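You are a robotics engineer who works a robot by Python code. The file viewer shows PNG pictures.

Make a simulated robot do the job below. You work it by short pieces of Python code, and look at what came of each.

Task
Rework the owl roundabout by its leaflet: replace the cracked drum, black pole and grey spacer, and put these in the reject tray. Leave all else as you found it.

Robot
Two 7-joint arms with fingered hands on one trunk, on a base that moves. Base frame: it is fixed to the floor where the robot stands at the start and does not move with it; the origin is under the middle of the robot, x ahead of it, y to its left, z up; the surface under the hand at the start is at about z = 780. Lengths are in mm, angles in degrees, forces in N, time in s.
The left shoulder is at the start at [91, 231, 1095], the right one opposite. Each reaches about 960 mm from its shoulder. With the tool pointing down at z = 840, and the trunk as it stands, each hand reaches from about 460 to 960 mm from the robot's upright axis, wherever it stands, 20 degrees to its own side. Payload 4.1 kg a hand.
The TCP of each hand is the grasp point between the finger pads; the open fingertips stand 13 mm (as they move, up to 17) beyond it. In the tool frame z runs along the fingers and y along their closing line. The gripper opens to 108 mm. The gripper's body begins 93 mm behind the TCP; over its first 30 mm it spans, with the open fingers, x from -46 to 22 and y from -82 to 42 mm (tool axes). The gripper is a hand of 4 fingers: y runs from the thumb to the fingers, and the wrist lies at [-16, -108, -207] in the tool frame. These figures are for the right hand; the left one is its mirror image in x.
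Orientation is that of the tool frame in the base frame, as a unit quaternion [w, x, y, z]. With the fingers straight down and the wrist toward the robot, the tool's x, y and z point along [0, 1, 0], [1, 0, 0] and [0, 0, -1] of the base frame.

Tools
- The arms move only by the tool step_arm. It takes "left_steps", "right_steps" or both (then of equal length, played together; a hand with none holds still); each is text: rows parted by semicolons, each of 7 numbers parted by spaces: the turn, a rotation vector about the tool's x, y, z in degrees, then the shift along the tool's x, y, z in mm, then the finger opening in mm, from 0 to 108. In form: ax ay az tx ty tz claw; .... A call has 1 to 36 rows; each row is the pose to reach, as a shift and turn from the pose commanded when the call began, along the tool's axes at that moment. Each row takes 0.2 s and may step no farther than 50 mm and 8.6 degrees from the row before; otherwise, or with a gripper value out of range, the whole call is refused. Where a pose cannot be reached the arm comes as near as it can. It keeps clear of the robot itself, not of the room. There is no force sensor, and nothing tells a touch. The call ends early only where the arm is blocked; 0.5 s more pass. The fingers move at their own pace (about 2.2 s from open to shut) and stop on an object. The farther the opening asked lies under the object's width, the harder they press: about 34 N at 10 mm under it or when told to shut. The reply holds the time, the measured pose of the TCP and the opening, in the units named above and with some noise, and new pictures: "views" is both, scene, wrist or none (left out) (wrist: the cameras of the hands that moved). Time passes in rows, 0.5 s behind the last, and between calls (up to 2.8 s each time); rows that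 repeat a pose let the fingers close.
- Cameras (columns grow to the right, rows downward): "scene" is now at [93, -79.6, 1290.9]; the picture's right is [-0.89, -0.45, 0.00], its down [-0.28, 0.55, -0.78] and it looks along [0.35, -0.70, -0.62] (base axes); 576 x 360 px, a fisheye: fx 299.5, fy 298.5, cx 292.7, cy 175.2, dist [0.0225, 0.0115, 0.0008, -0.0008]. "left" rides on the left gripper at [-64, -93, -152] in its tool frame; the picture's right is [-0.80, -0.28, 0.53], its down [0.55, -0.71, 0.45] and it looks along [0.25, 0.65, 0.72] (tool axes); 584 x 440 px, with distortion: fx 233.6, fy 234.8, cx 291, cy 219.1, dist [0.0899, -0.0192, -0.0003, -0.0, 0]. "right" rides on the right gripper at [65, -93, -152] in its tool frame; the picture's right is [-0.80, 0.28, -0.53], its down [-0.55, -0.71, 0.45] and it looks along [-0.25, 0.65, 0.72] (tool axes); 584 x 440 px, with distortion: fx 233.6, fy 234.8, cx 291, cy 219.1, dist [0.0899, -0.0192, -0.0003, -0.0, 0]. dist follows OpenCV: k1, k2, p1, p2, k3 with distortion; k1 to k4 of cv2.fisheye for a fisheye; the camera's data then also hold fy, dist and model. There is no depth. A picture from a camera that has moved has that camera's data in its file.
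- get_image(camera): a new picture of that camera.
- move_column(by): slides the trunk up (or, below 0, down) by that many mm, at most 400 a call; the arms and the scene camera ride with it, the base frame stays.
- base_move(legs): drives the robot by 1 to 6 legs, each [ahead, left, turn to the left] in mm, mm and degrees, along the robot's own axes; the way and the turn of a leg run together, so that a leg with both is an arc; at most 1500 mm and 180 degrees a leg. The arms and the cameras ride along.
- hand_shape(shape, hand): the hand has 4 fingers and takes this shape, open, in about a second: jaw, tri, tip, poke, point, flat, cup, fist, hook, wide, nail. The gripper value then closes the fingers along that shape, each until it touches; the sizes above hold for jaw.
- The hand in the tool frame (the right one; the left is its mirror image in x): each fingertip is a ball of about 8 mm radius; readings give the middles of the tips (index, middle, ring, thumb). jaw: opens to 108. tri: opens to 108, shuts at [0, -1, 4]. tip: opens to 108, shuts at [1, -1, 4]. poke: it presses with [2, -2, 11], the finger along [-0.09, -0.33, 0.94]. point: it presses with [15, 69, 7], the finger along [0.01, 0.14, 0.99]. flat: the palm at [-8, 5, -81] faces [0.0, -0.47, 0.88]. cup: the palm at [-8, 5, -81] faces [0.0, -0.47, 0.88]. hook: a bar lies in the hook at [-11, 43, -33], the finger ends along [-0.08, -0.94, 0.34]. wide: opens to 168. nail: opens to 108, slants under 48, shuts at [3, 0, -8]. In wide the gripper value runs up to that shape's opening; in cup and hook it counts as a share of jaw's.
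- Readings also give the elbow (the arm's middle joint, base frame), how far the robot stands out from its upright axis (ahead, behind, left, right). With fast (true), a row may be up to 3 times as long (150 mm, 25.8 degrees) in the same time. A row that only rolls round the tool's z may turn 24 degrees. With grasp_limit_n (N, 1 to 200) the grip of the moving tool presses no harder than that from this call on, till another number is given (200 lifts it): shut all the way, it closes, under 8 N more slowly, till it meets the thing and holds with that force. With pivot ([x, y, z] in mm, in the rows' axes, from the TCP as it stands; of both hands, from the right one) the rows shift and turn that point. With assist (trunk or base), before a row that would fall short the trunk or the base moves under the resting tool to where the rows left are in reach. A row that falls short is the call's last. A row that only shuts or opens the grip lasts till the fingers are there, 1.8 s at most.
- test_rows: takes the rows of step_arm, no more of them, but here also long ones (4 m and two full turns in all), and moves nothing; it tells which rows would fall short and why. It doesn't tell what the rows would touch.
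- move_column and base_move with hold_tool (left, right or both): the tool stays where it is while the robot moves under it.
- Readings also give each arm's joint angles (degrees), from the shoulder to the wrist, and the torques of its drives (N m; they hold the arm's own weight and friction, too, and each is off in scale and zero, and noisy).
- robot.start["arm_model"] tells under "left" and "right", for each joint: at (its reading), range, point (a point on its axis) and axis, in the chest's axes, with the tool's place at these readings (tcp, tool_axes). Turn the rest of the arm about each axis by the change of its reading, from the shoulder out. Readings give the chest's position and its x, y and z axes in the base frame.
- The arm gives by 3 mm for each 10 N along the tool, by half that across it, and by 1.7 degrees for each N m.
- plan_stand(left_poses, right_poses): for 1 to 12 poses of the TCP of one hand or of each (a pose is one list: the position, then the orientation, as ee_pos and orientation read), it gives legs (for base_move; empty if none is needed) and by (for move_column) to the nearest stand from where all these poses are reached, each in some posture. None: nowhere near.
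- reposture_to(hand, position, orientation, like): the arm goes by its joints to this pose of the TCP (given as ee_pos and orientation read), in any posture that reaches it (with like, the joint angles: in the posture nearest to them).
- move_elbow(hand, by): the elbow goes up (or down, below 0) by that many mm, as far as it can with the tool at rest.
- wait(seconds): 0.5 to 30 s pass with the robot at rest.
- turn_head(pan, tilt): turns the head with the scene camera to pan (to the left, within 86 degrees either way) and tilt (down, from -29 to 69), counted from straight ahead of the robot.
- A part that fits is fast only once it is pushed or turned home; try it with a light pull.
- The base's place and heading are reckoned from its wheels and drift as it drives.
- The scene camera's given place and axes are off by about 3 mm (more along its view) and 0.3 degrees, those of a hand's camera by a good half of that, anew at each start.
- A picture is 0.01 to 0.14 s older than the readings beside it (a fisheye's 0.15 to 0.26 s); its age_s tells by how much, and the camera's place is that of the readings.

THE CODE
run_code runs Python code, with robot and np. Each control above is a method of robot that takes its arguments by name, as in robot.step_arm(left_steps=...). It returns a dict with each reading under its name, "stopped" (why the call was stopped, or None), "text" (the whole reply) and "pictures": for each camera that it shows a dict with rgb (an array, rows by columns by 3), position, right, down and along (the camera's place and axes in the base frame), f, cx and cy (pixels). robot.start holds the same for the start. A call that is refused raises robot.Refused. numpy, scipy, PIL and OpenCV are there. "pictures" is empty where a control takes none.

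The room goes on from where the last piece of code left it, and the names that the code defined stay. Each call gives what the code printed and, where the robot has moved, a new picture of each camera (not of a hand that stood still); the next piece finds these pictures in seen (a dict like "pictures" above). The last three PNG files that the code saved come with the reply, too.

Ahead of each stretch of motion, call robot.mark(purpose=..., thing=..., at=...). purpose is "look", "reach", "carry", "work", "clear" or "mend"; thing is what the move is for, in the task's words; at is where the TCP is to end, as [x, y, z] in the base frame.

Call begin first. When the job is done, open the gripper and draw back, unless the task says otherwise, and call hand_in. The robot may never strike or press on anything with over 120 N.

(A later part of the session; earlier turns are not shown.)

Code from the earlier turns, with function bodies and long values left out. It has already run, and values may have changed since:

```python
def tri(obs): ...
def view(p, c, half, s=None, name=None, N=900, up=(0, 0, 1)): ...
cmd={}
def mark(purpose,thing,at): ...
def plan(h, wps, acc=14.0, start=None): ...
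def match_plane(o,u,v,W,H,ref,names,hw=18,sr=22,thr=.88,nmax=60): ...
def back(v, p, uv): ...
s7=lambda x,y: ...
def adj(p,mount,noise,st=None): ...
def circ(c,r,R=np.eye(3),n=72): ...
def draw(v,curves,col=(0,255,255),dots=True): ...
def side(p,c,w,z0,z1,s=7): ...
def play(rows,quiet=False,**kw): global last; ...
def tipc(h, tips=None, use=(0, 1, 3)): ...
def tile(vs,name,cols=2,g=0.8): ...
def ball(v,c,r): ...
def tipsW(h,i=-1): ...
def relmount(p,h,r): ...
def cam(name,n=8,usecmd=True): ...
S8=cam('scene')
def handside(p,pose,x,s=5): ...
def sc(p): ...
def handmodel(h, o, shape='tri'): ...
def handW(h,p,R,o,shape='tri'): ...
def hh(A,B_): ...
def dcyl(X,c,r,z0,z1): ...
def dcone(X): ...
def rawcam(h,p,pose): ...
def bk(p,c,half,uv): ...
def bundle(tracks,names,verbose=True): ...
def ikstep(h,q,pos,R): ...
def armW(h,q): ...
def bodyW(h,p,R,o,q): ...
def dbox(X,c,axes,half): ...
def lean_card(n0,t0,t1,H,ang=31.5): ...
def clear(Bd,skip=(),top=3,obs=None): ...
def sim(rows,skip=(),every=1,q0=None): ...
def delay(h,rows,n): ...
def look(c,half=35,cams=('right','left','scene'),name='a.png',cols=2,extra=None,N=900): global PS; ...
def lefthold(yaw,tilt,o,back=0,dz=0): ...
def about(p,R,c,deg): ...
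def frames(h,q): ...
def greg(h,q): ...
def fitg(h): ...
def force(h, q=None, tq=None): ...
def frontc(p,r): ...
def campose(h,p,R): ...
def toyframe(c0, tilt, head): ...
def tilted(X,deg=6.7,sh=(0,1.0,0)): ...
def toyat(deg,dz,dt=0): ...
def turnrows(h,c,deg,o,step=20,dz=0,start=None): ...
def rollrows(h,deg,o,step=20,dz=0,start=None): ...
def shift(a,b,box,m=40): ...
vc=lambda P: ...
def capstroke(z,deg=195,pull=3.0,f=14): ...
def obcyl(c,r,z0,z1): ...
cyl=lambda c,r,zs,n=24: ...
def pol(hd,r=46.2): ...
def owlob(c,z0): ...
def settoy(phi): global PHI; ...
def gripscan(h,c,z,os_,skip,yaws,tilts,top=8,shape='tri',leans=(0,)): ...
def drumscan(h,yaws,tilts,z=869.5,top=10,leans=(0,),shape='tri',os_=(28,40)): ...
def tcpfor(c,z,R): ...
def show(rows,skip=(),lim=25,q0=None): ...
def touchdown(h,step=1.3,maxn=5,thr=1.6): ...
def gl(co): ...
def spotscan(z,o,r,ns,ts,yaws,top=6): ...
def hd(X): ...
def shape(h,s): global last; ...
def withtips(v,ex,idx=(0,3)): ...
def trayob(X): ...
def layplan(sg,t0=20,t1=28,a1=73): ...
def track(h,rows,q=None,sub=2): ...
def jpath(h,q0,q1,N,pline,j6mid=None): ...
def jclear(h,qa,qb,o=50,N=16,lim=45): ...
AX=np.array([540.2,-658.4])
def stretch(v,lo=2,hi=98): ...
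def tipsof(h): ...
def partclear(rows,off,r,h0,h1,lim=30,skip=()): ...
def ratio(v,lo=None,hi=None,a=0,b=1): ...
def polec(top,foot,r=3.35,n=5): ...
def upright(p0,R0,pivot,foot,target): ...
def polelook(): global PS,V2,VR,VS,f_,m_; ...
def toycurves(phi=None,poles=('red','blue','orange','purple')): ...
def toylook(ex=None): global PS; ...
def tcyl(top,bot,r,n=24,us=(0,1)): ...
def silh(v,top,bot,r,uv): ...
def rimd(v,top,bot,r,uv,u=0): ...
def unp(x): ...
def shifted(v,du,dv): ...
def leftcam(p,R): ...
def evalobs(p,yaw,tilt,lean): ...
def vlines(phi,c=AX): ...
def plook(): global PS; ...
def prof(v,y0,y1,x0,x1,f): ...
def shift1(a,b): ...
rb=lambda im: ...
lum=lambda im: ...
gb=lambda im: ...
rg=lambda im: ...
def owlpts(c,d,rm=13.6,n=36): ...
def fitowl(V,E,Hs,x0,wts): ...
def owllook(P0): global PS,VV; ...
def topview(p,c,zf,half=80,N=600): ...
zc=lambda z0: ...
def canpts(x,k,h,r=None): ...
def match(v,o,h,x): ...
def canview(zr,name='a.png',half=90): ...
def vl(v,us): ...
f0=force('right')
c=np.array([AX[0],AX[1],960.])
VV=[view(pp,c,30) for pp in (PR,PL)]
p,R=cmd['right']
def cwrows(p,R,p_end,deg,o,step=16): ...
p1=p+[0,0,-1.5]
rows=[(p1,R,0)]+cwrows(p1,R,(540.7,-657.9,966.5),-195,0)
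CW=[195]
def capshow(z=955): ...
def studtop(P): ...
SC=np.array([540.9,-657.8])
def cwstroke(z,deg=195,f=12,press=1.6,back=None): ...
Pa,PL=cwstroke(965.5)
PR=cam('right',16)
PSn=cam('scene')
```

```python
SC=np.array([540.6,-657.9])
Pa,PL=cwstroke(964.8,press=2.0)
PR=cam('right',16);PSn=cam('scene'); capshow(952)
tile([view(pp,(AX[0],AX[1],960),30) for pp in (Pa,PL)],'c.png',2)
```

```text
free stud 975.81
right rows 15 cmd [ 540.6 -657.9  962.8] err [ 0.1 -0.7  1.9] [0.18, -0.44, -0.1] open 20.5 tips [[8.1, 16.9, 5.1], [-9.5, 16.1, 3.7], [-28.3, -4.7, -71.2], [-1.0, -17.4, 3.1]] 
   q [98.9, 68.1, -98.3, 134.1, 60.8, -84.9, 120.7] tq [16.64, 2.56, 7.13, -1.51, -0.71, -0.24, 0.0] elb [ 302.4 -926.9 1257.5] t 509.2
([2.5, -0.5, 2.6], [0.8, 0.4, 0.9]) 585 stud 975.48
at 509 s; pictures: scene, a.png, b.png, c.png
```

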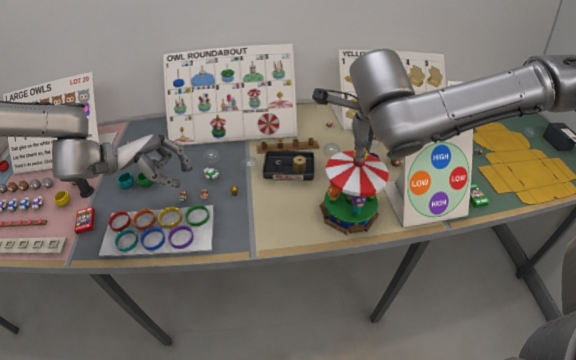

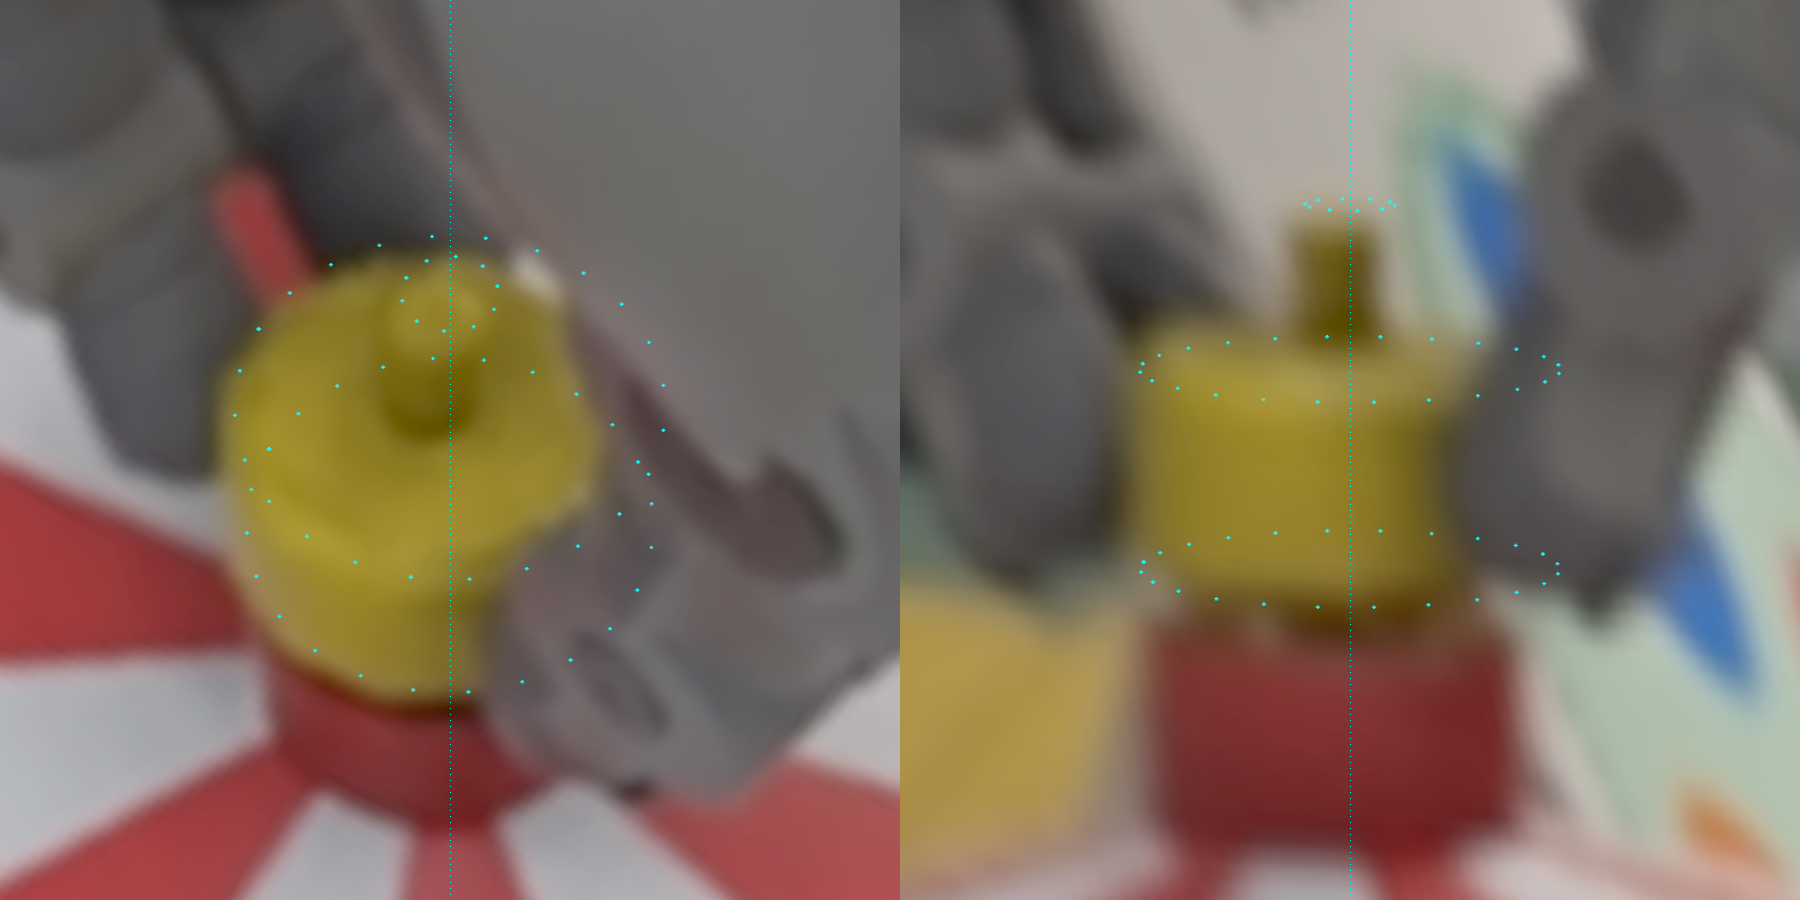

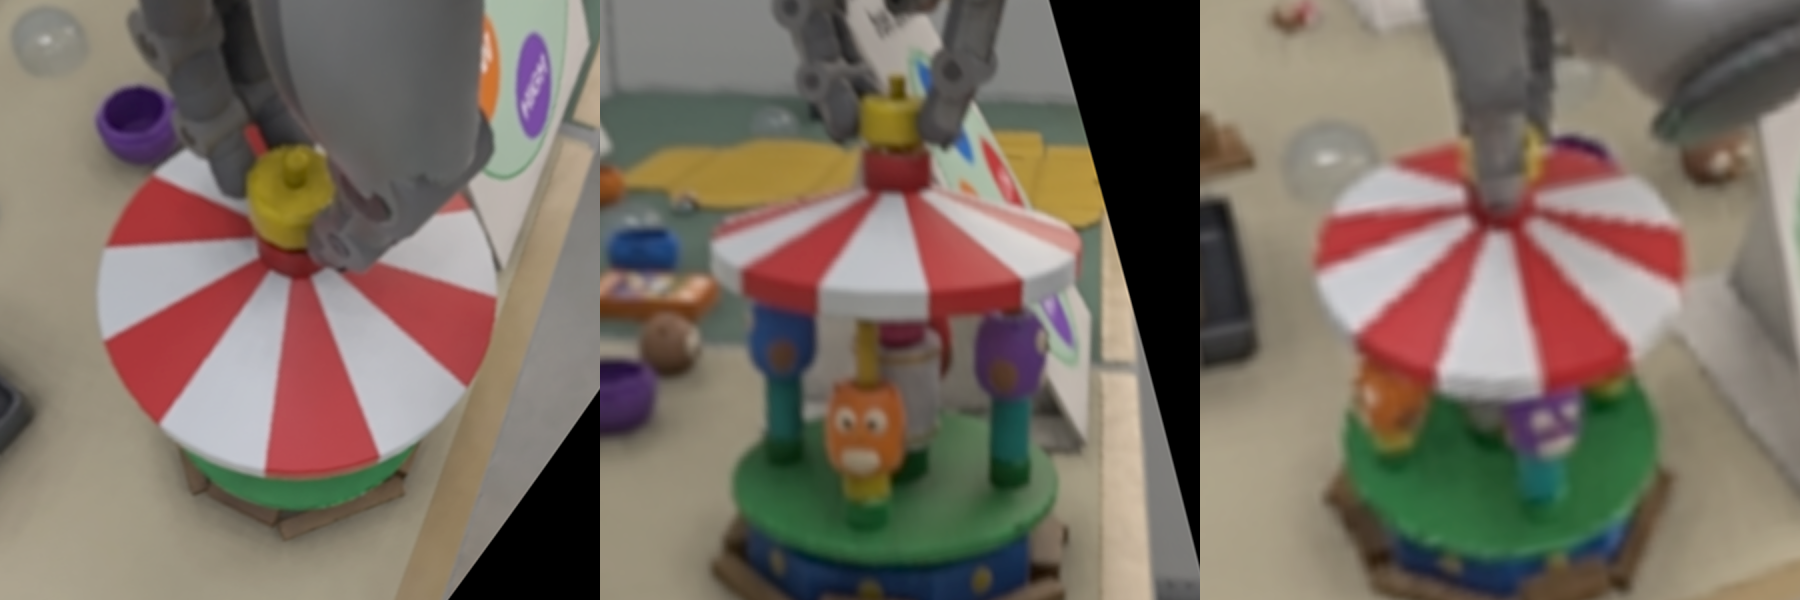

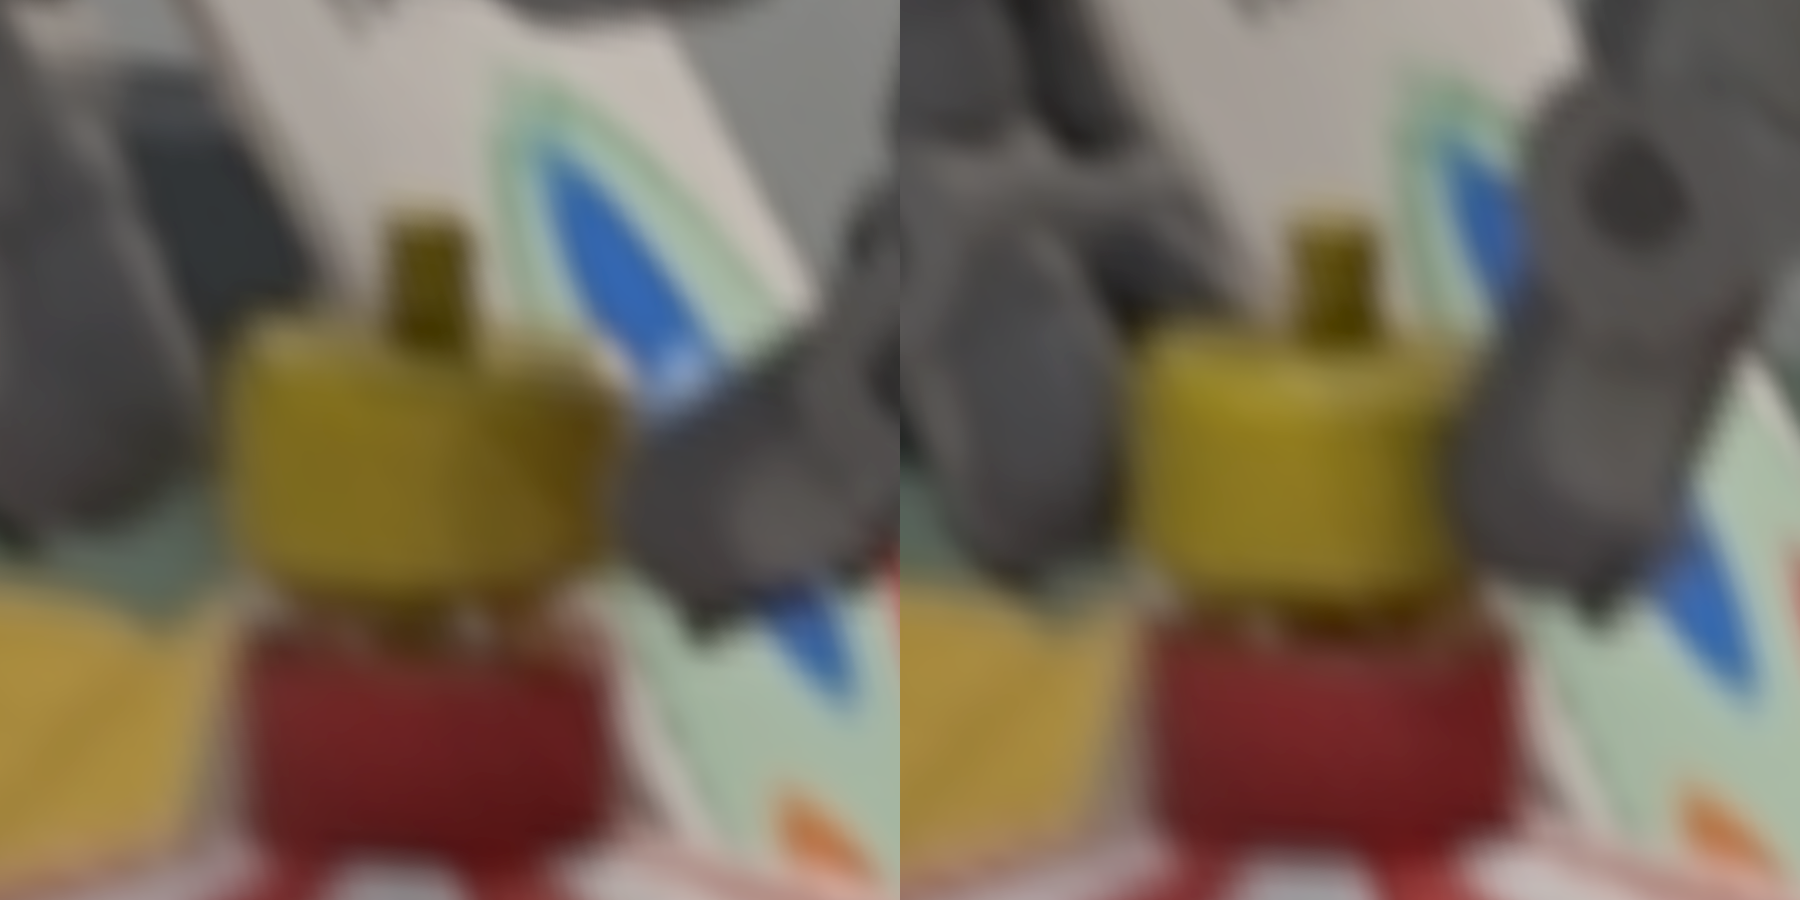

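```python
Pa,PL=cwstroke(964.0,press=1.4)
Pb,PL=cwstroke(963.3,press=1.4)
PR=cam('right',16);PSn=cam('scene'); capshow(950)
tile([view(pp,(AX[0],AX[1],960),30) for pp in (Pa,Pb)],'c.png',2)
```

```text
free stud 975.46
right rows 15 cmd [ 540.6 -657.9  962.6] err [-0.8 -0.7  1.8] [0.16, -0.03, 0.05] open 16.1 tips [[10.1, 14.7, 5.0], [-9.8, 16.0, 3.5], [-26.6, -3.8, -70.7], [-1.0, -19.2, 2.5]] 
   q [98.2, 68.1, -97.1, 133.9, 61.2, -85.5, 120.1] tq [16.76, 2.79, 7.04, -1.74, -1.01, -0.1, 0.02] elb [ 305.7 -928.4 1255.4] t 516.8
([0.9, -1.0, 3.0], [0.8, 0.4, 0.9]) 780 stud 974.91
free stud 974.81
right rows 15 cmd [ 540.6 -657.9  961.9] err [-0.8 -0.9  2.1] [0.32, -0.05, -0.1] open 18.6 tips [[9.3, 16.1, 4.3], [-9.6, 15.3, 3.6], [-26.7, -4.3, -70.6], [-1.3, -18.9, 2.9]] 
   q [97.5, 68.1, -96.4, 133.9, 61.2, -85.8, 119.9] tq [18.23, 3.07, 8.25, -2.26, -1.38, -0.39, 0.04] elb [ 303.9 -926.8 1255.5] t 524.9
([1.1, -0.4, -0.0], [0.8, 0.4, 0.9]) 975 stud 974.04
at 525 s; pictures: scene, a.png, b.png, c.png
```

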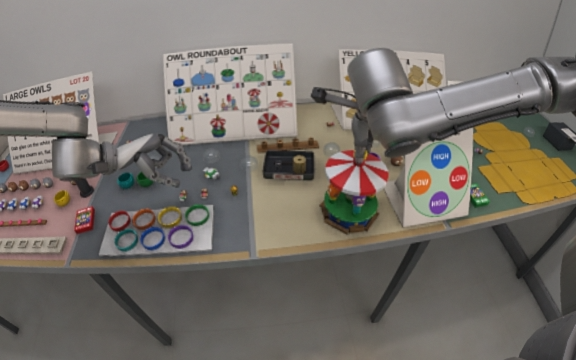

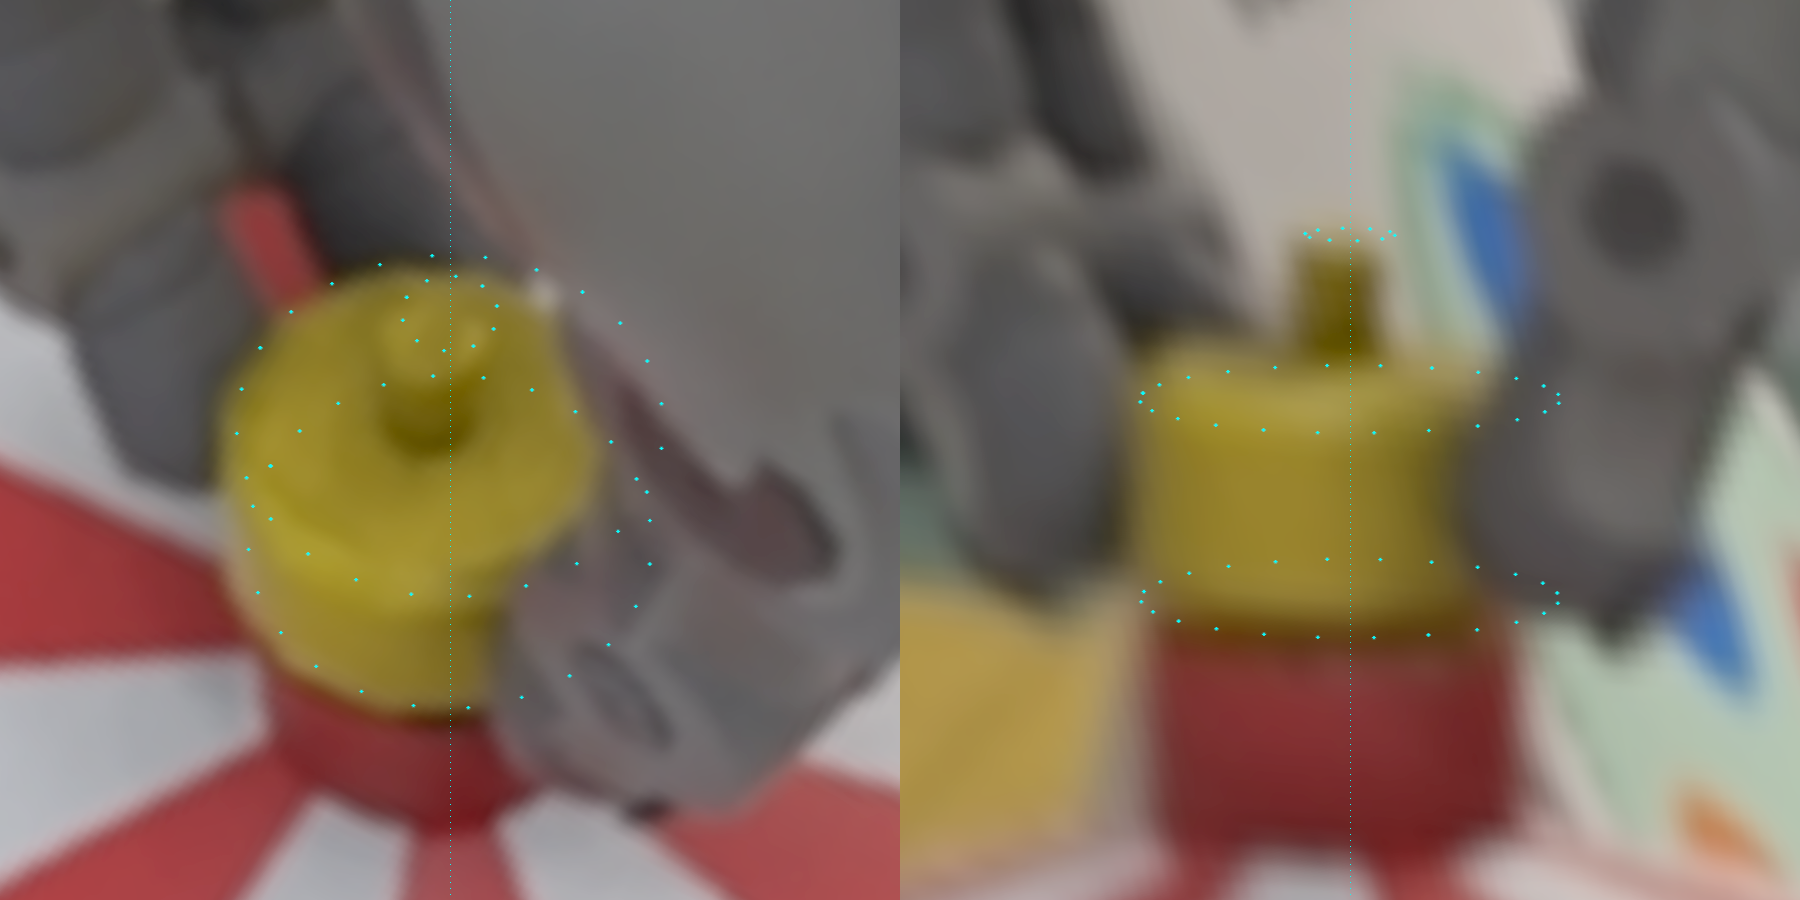

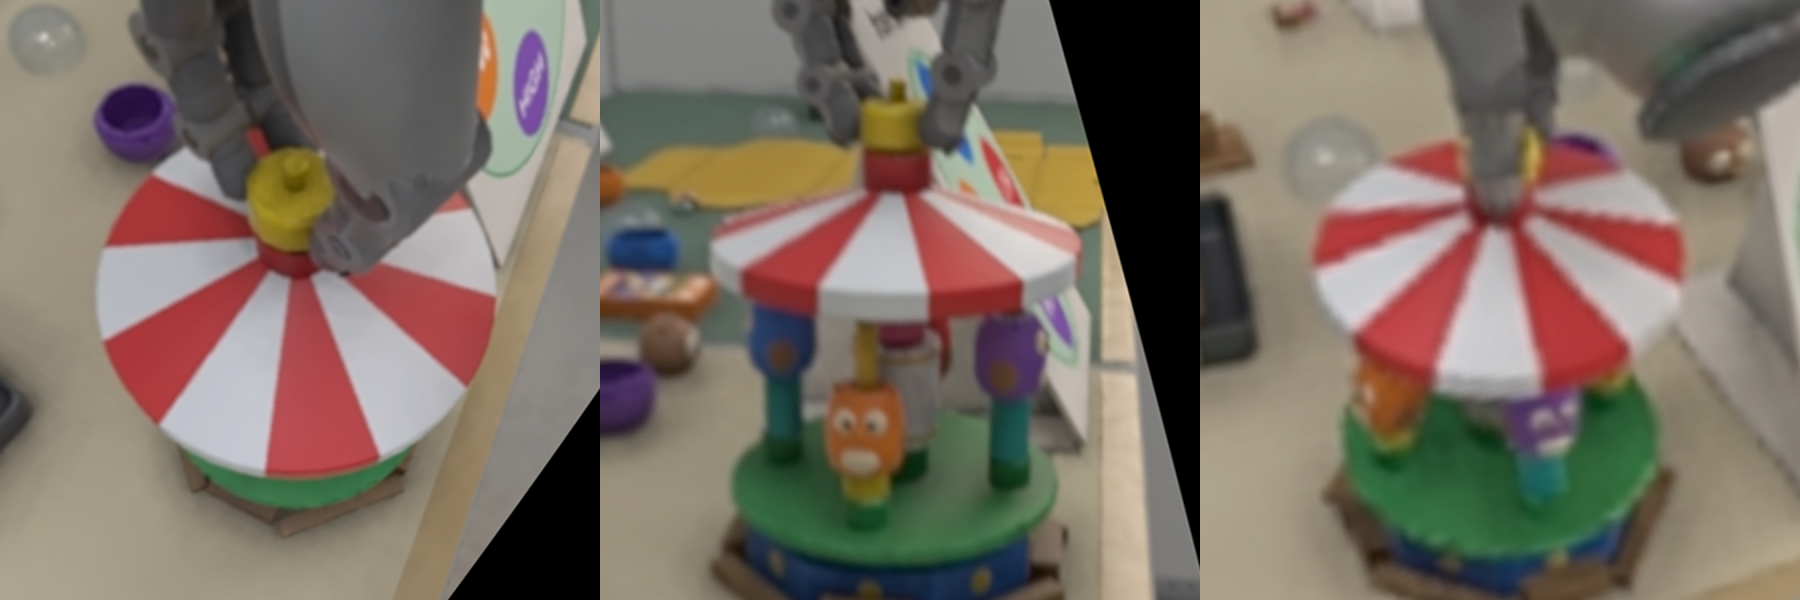

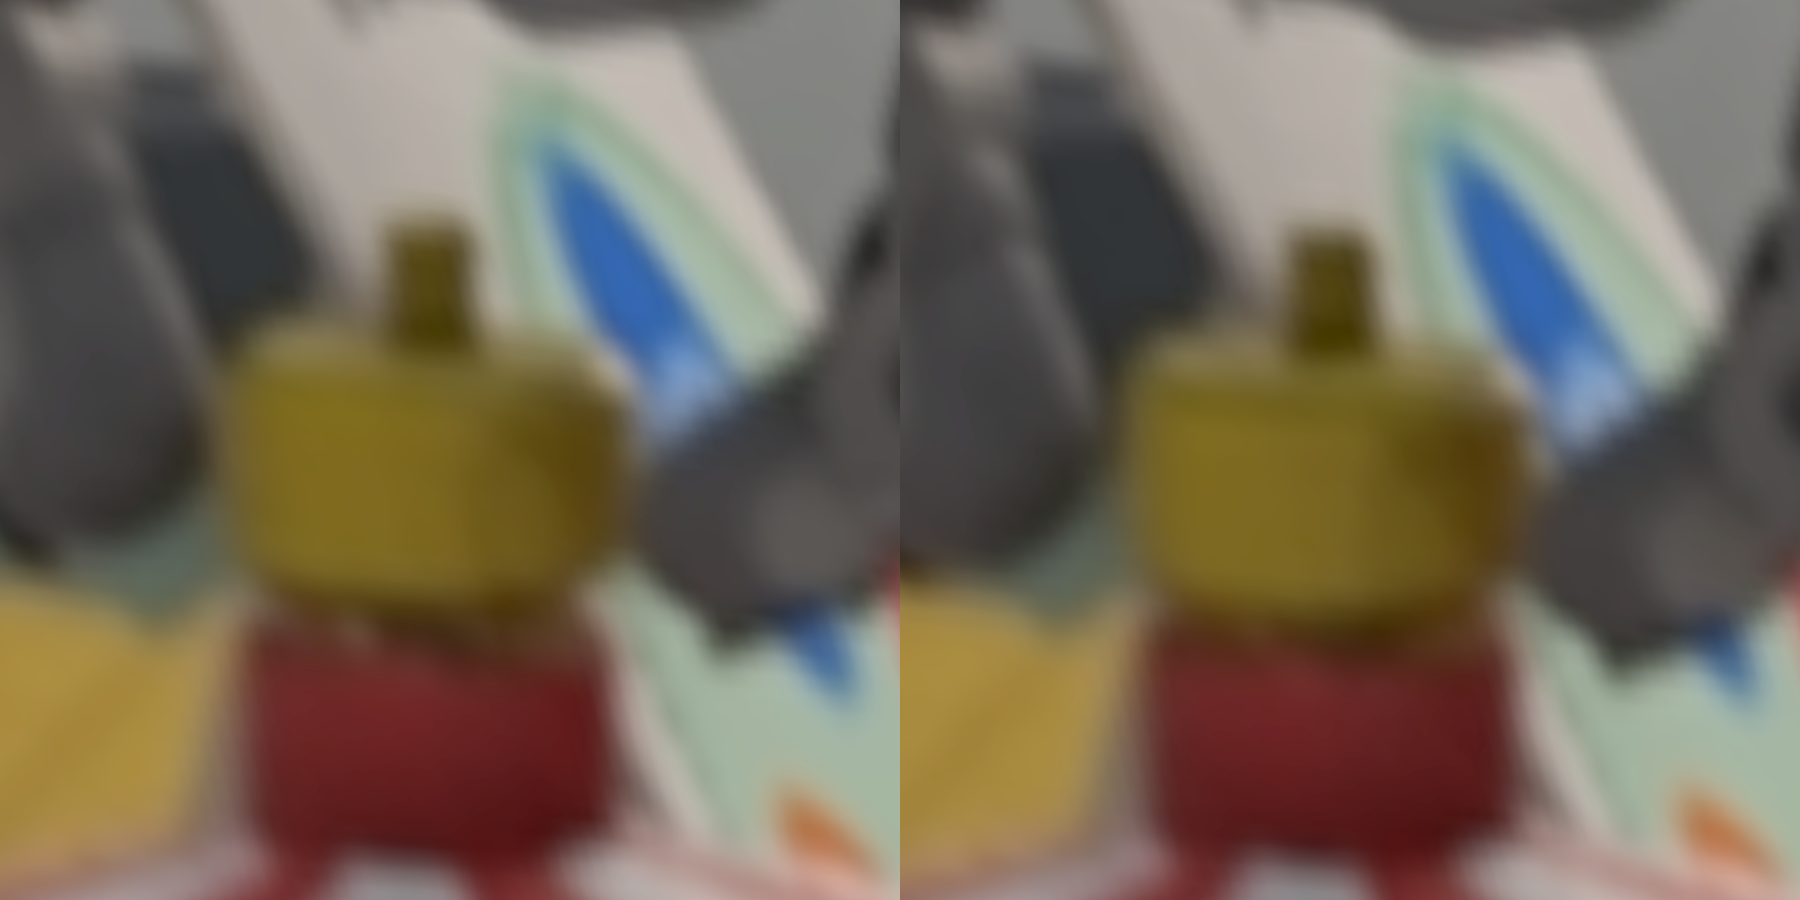

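```python
Pa,PL=cwstroke(962.6,press=1.2)
PR=cam('right',16);PSn=cam('scene'); capshow(949)
tile([view(pp,(AX[0],AX[1],960),30) for pp in (Pa,PL)],'c.png',2)
```

```text
free stud 974.31
right rows 15 cmd [ 540.6 -657.9  961.4] err [-2.2 -0.9  3.1] [0.25, 0.04, 0.16] open 16.7 tips [[9.9, 16.5, 3.8], [-10.6, 7.2, 0.9], [-27.2, -3.9, -71.2], [-0.3, -13.8, 1.4]] 
   q [98.6, 68.3, -97.7, 134.0, 61.4, -84.9, 120.0] tq [16.79, 2.27, 7.62, -2.91, -1.47, 0.15, 0.14] elb [ 302.4 -926.2 1258.6] t 532.8
([-2.6, -1.8, 4.0], [0.8, 0.4, 0.9]) 1170 stud 973.84
at 533 s; pictures: scene, a.png, b.png, c.png
```

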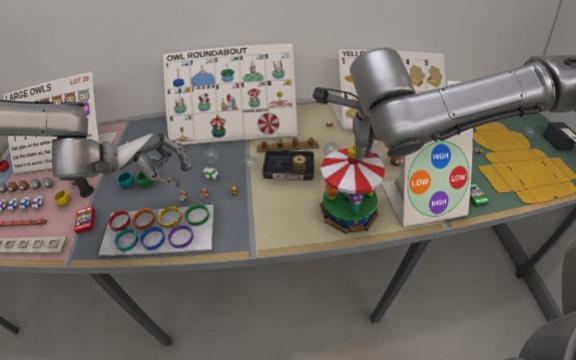

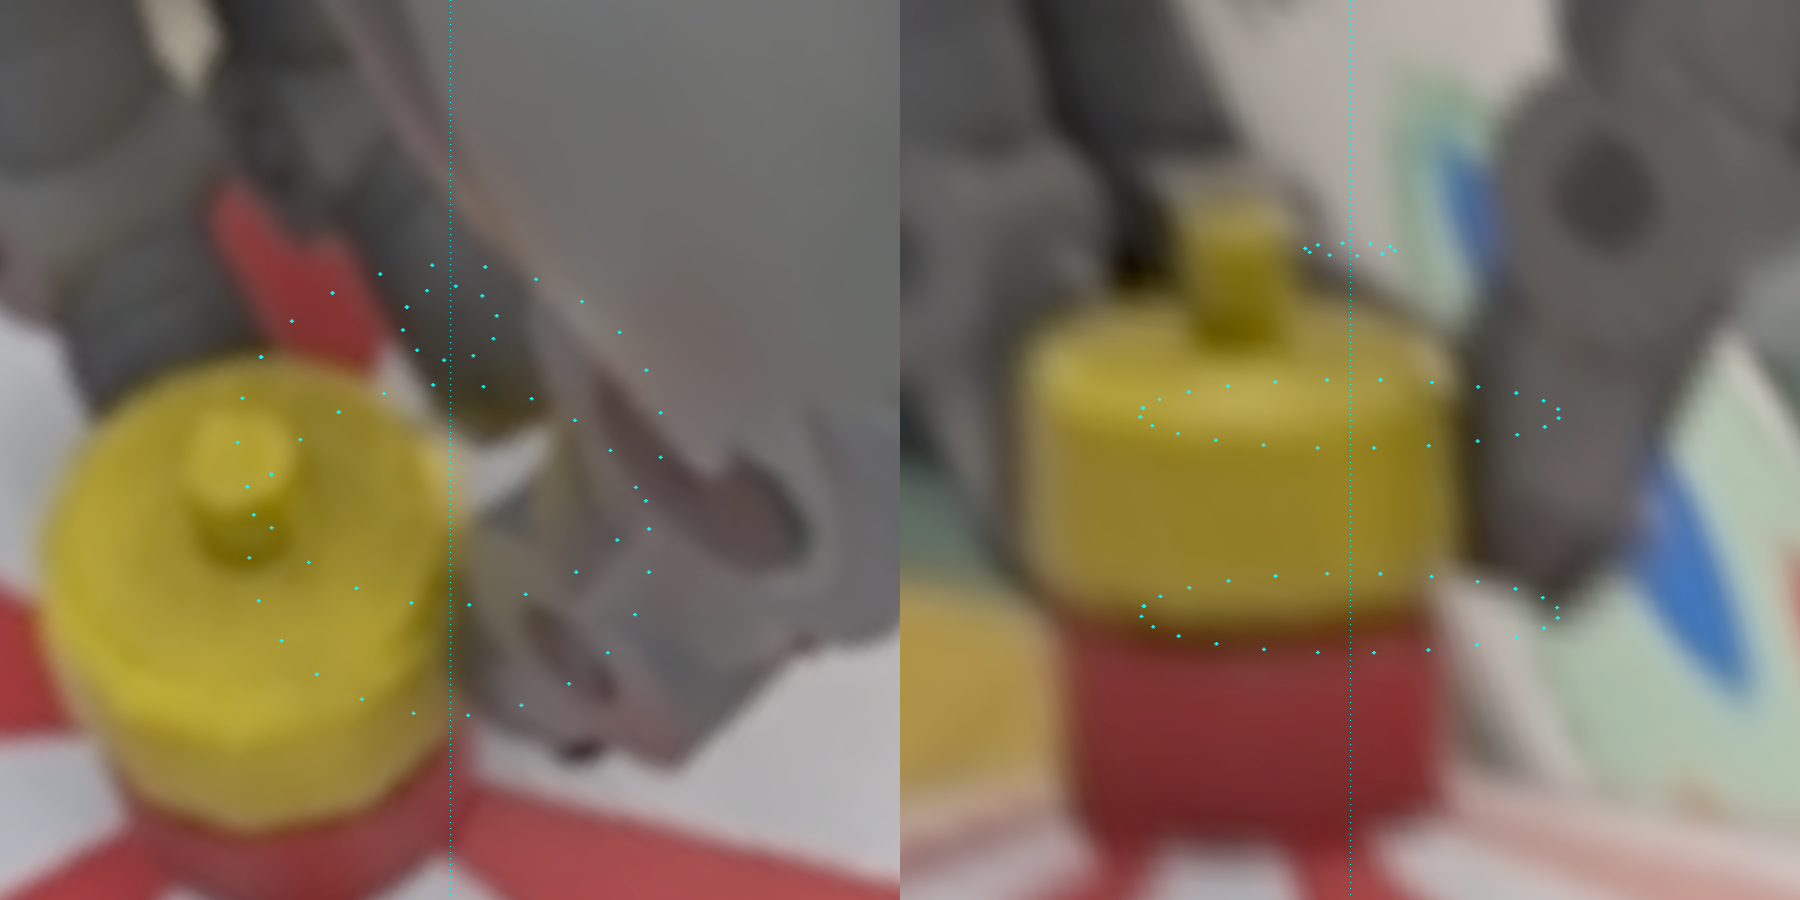

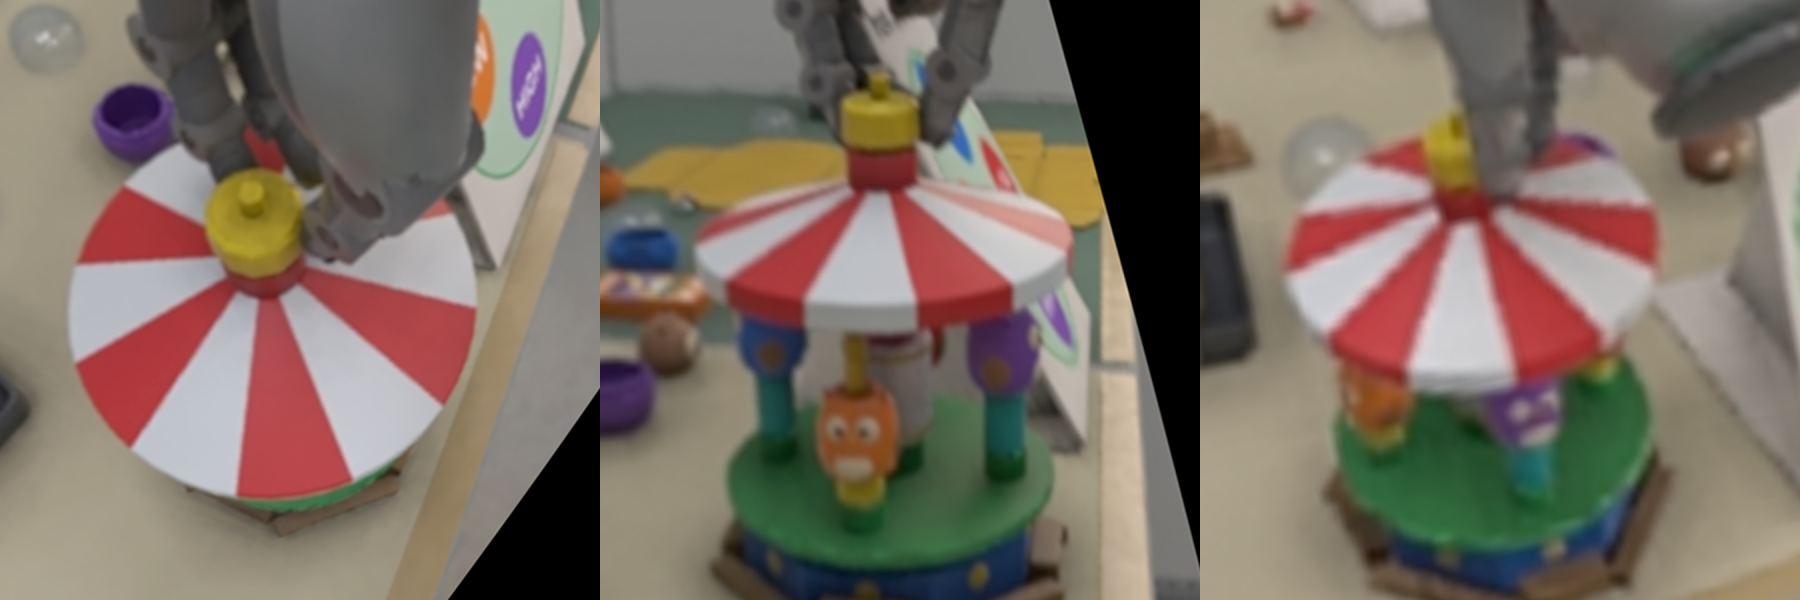

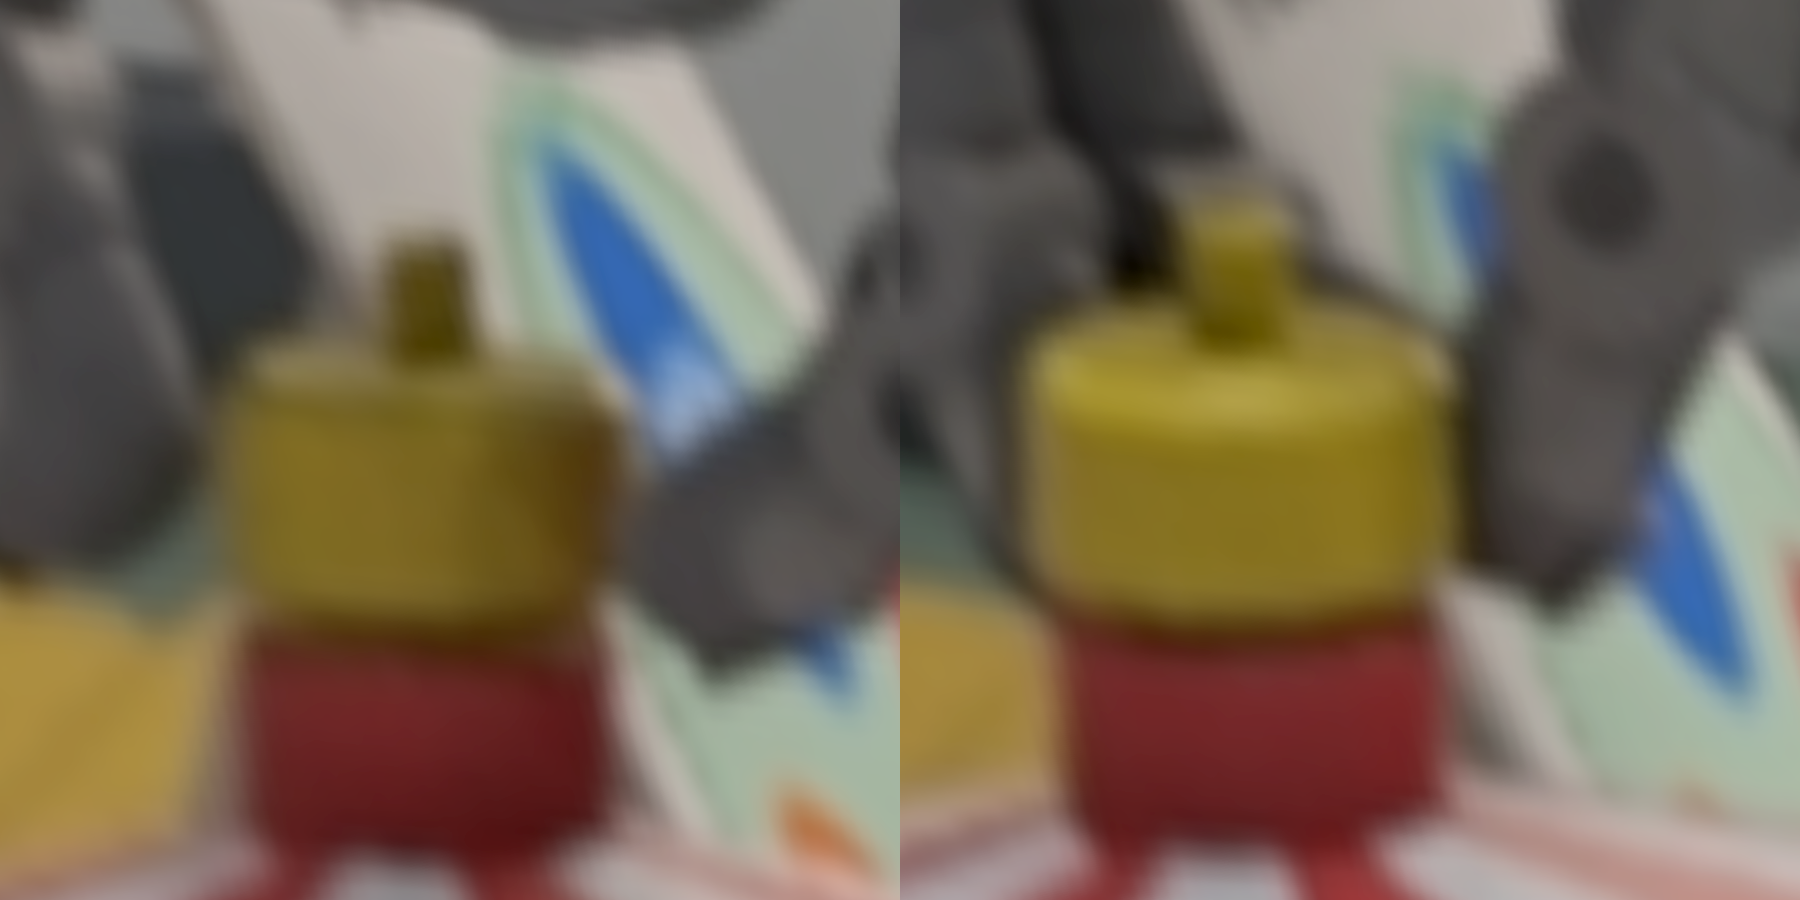

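```python
c=np.array([AX[0],AX[1],960.]); VV=[view(pp,c,30) for pp in (PR,PL)]
st=tri([(VV[0],(240,460)),(VV[1],(335,218))]); print(st)
p,R=cmd['right']; print('tool',R.T@(st[0]-p))
tile([draw(view(pp,(AX[0],AX[1],810),80),toycurves()) for pp in (PL,PSn)]+[draw(view(pp,(AX[0],AX[1],810),80),toycurves()) for pp in (Pa,sc(S8))],'a.png',2)
```

```text
(array([ 545.2, -640.5,  978. ]), [[4.1, 1.8], [-3.9, -1.2]])
tool [ 17.3  -4.7 -16.6]
at 533 s; pictures: a.png
```

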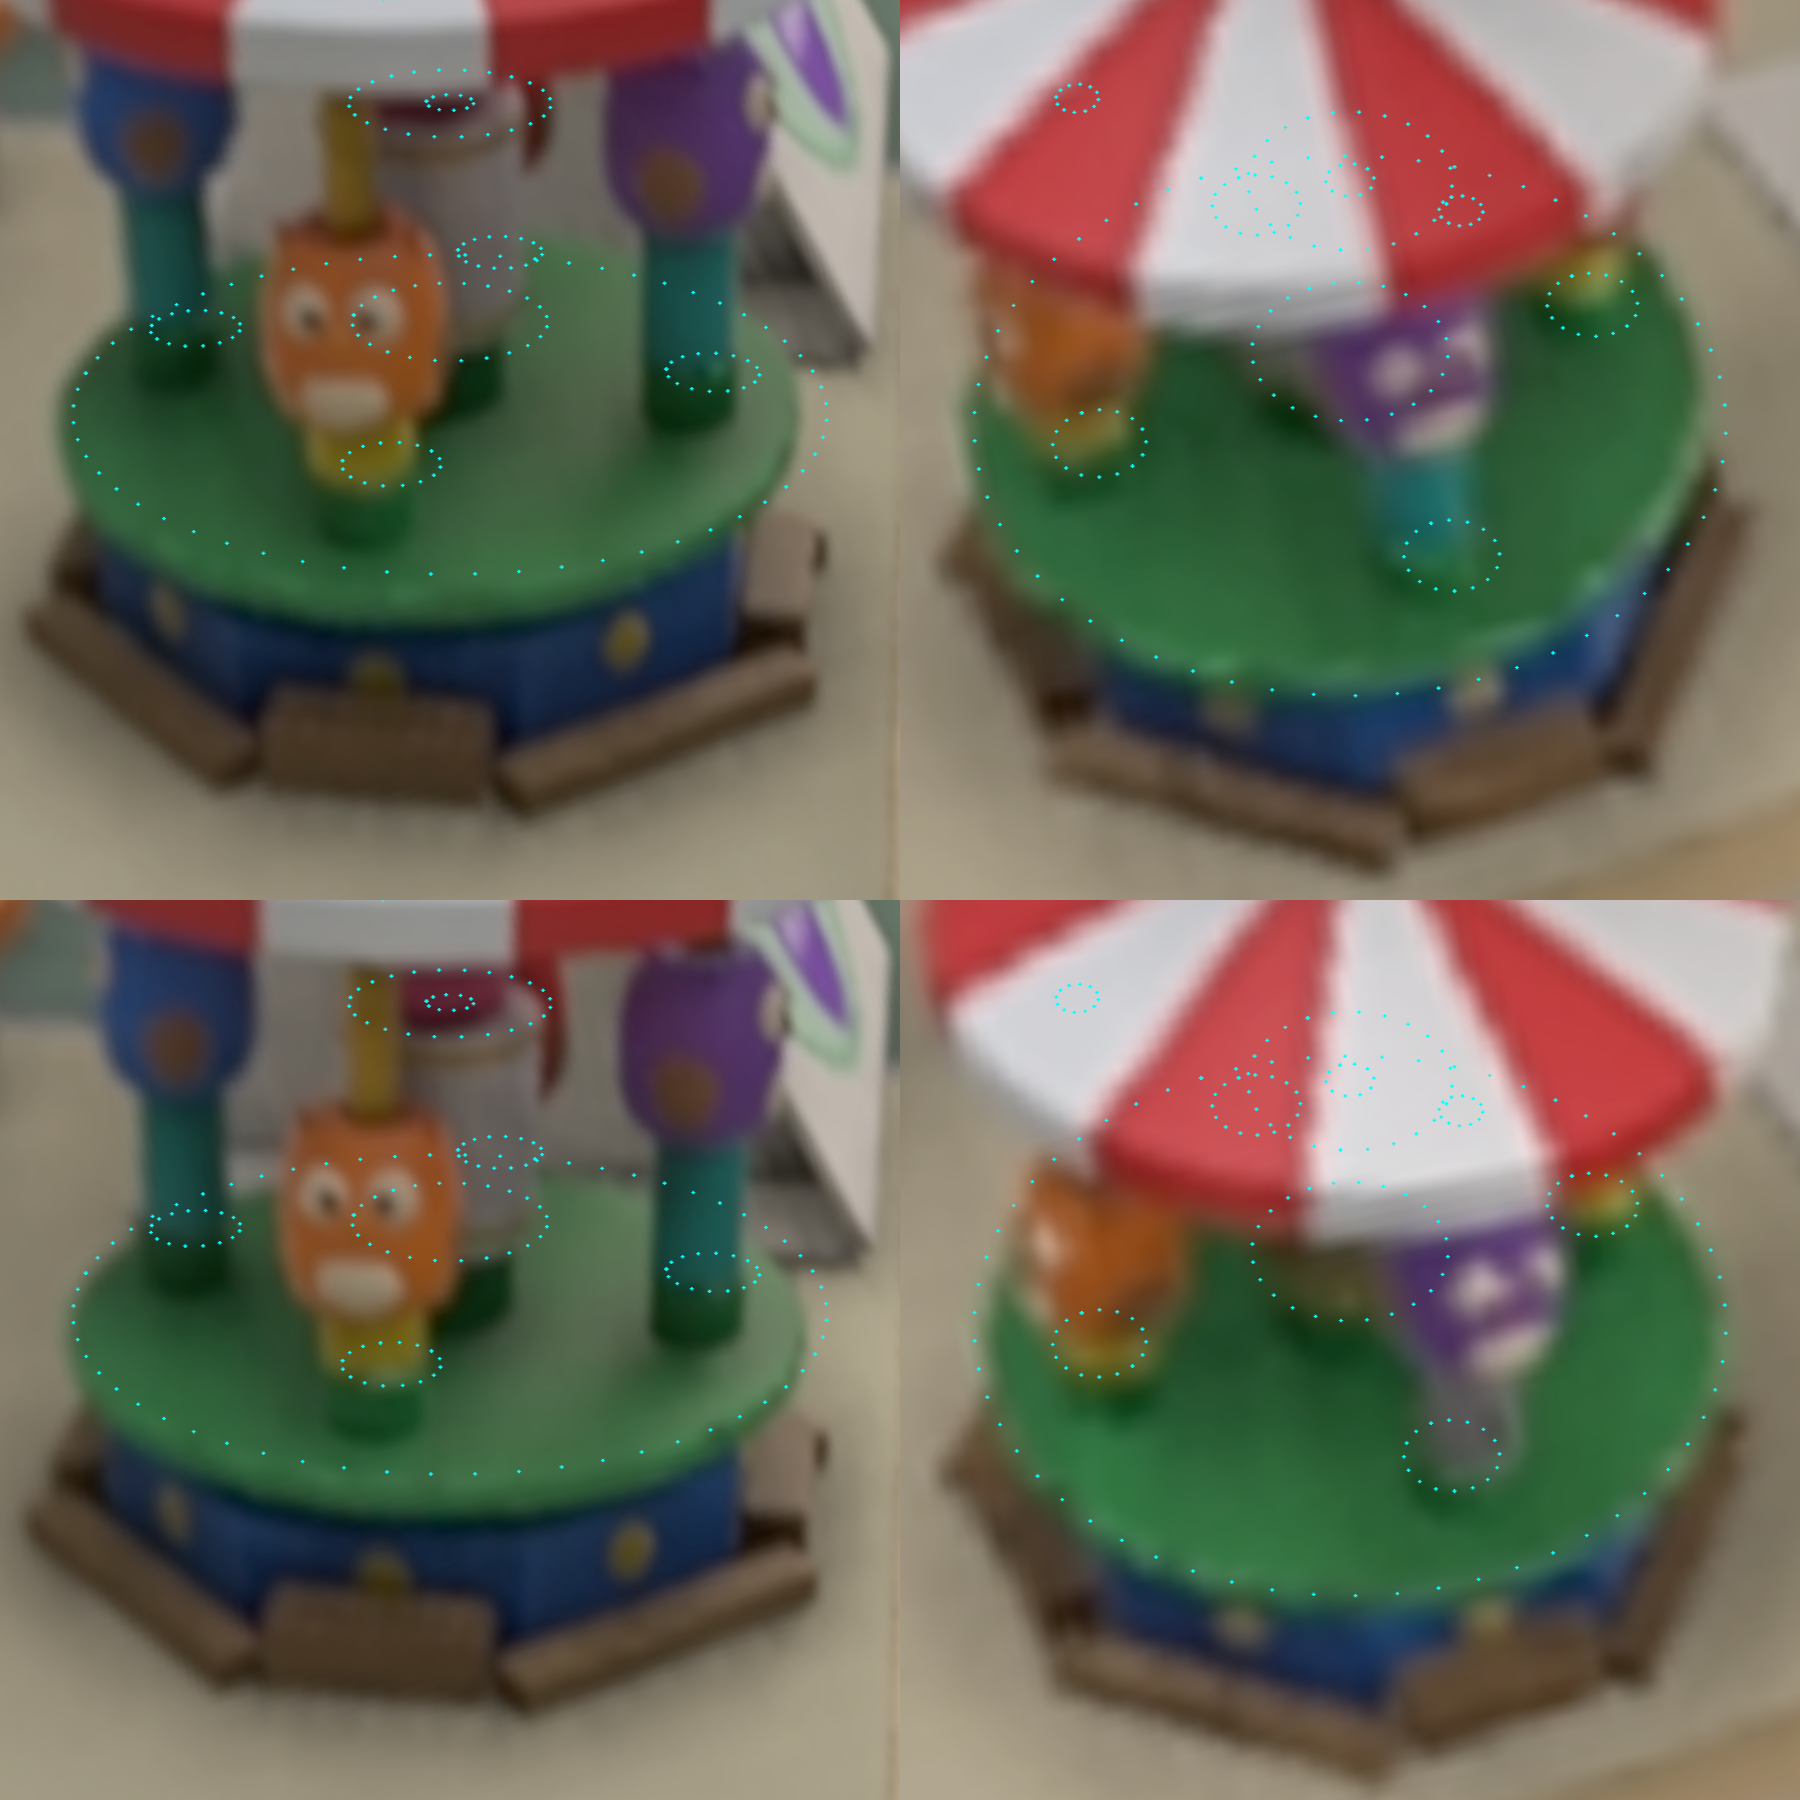

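```python
p,R=cmd['right']
d=np.array([-4.7,-17.4,0]); 
mark('mend','owl roundabout: let it back upright',p+d)
rows=[(p+[0,0,1],R,17)]+plan('right',[dict(p=p+d*1.0+[0,0,.5],v=2.5,o=17)],acc=1.5,start=(p+[0,0,1],R))
r=play({'right':rows},grasp_limit_n=4); print(force('right'))
PR=cam('right',16);PL=cam('left',16);PSn=cam('scene'); capshow(949)
```

```text
right rows 10 cmd [ 535.9 -675.3  961.9] err [-0.6  0.1  0.4] [0.0, -0.0, 0.16] open 15.9 tips [[9.9, 16.5, 3.8], [-10.6, 7.2, 0.9], [-27.2, -3.9, -71.2], [-0.3, -13.8, 1.4]] 
   q [97.9, 70.7, -97.9, 135.0, 60.4, -84.4, 118.7] tq [18.0, 3.93, 8.07, -2.74, -1.62, -0.64, 0.05] elb [ 290.  -937.7 1253.9] t 535.2
([0.1, 0.8, -0.7], [0.8, 0.4, 0.9])
at 535 s; pictures: scene, right, a.png, b.png
```

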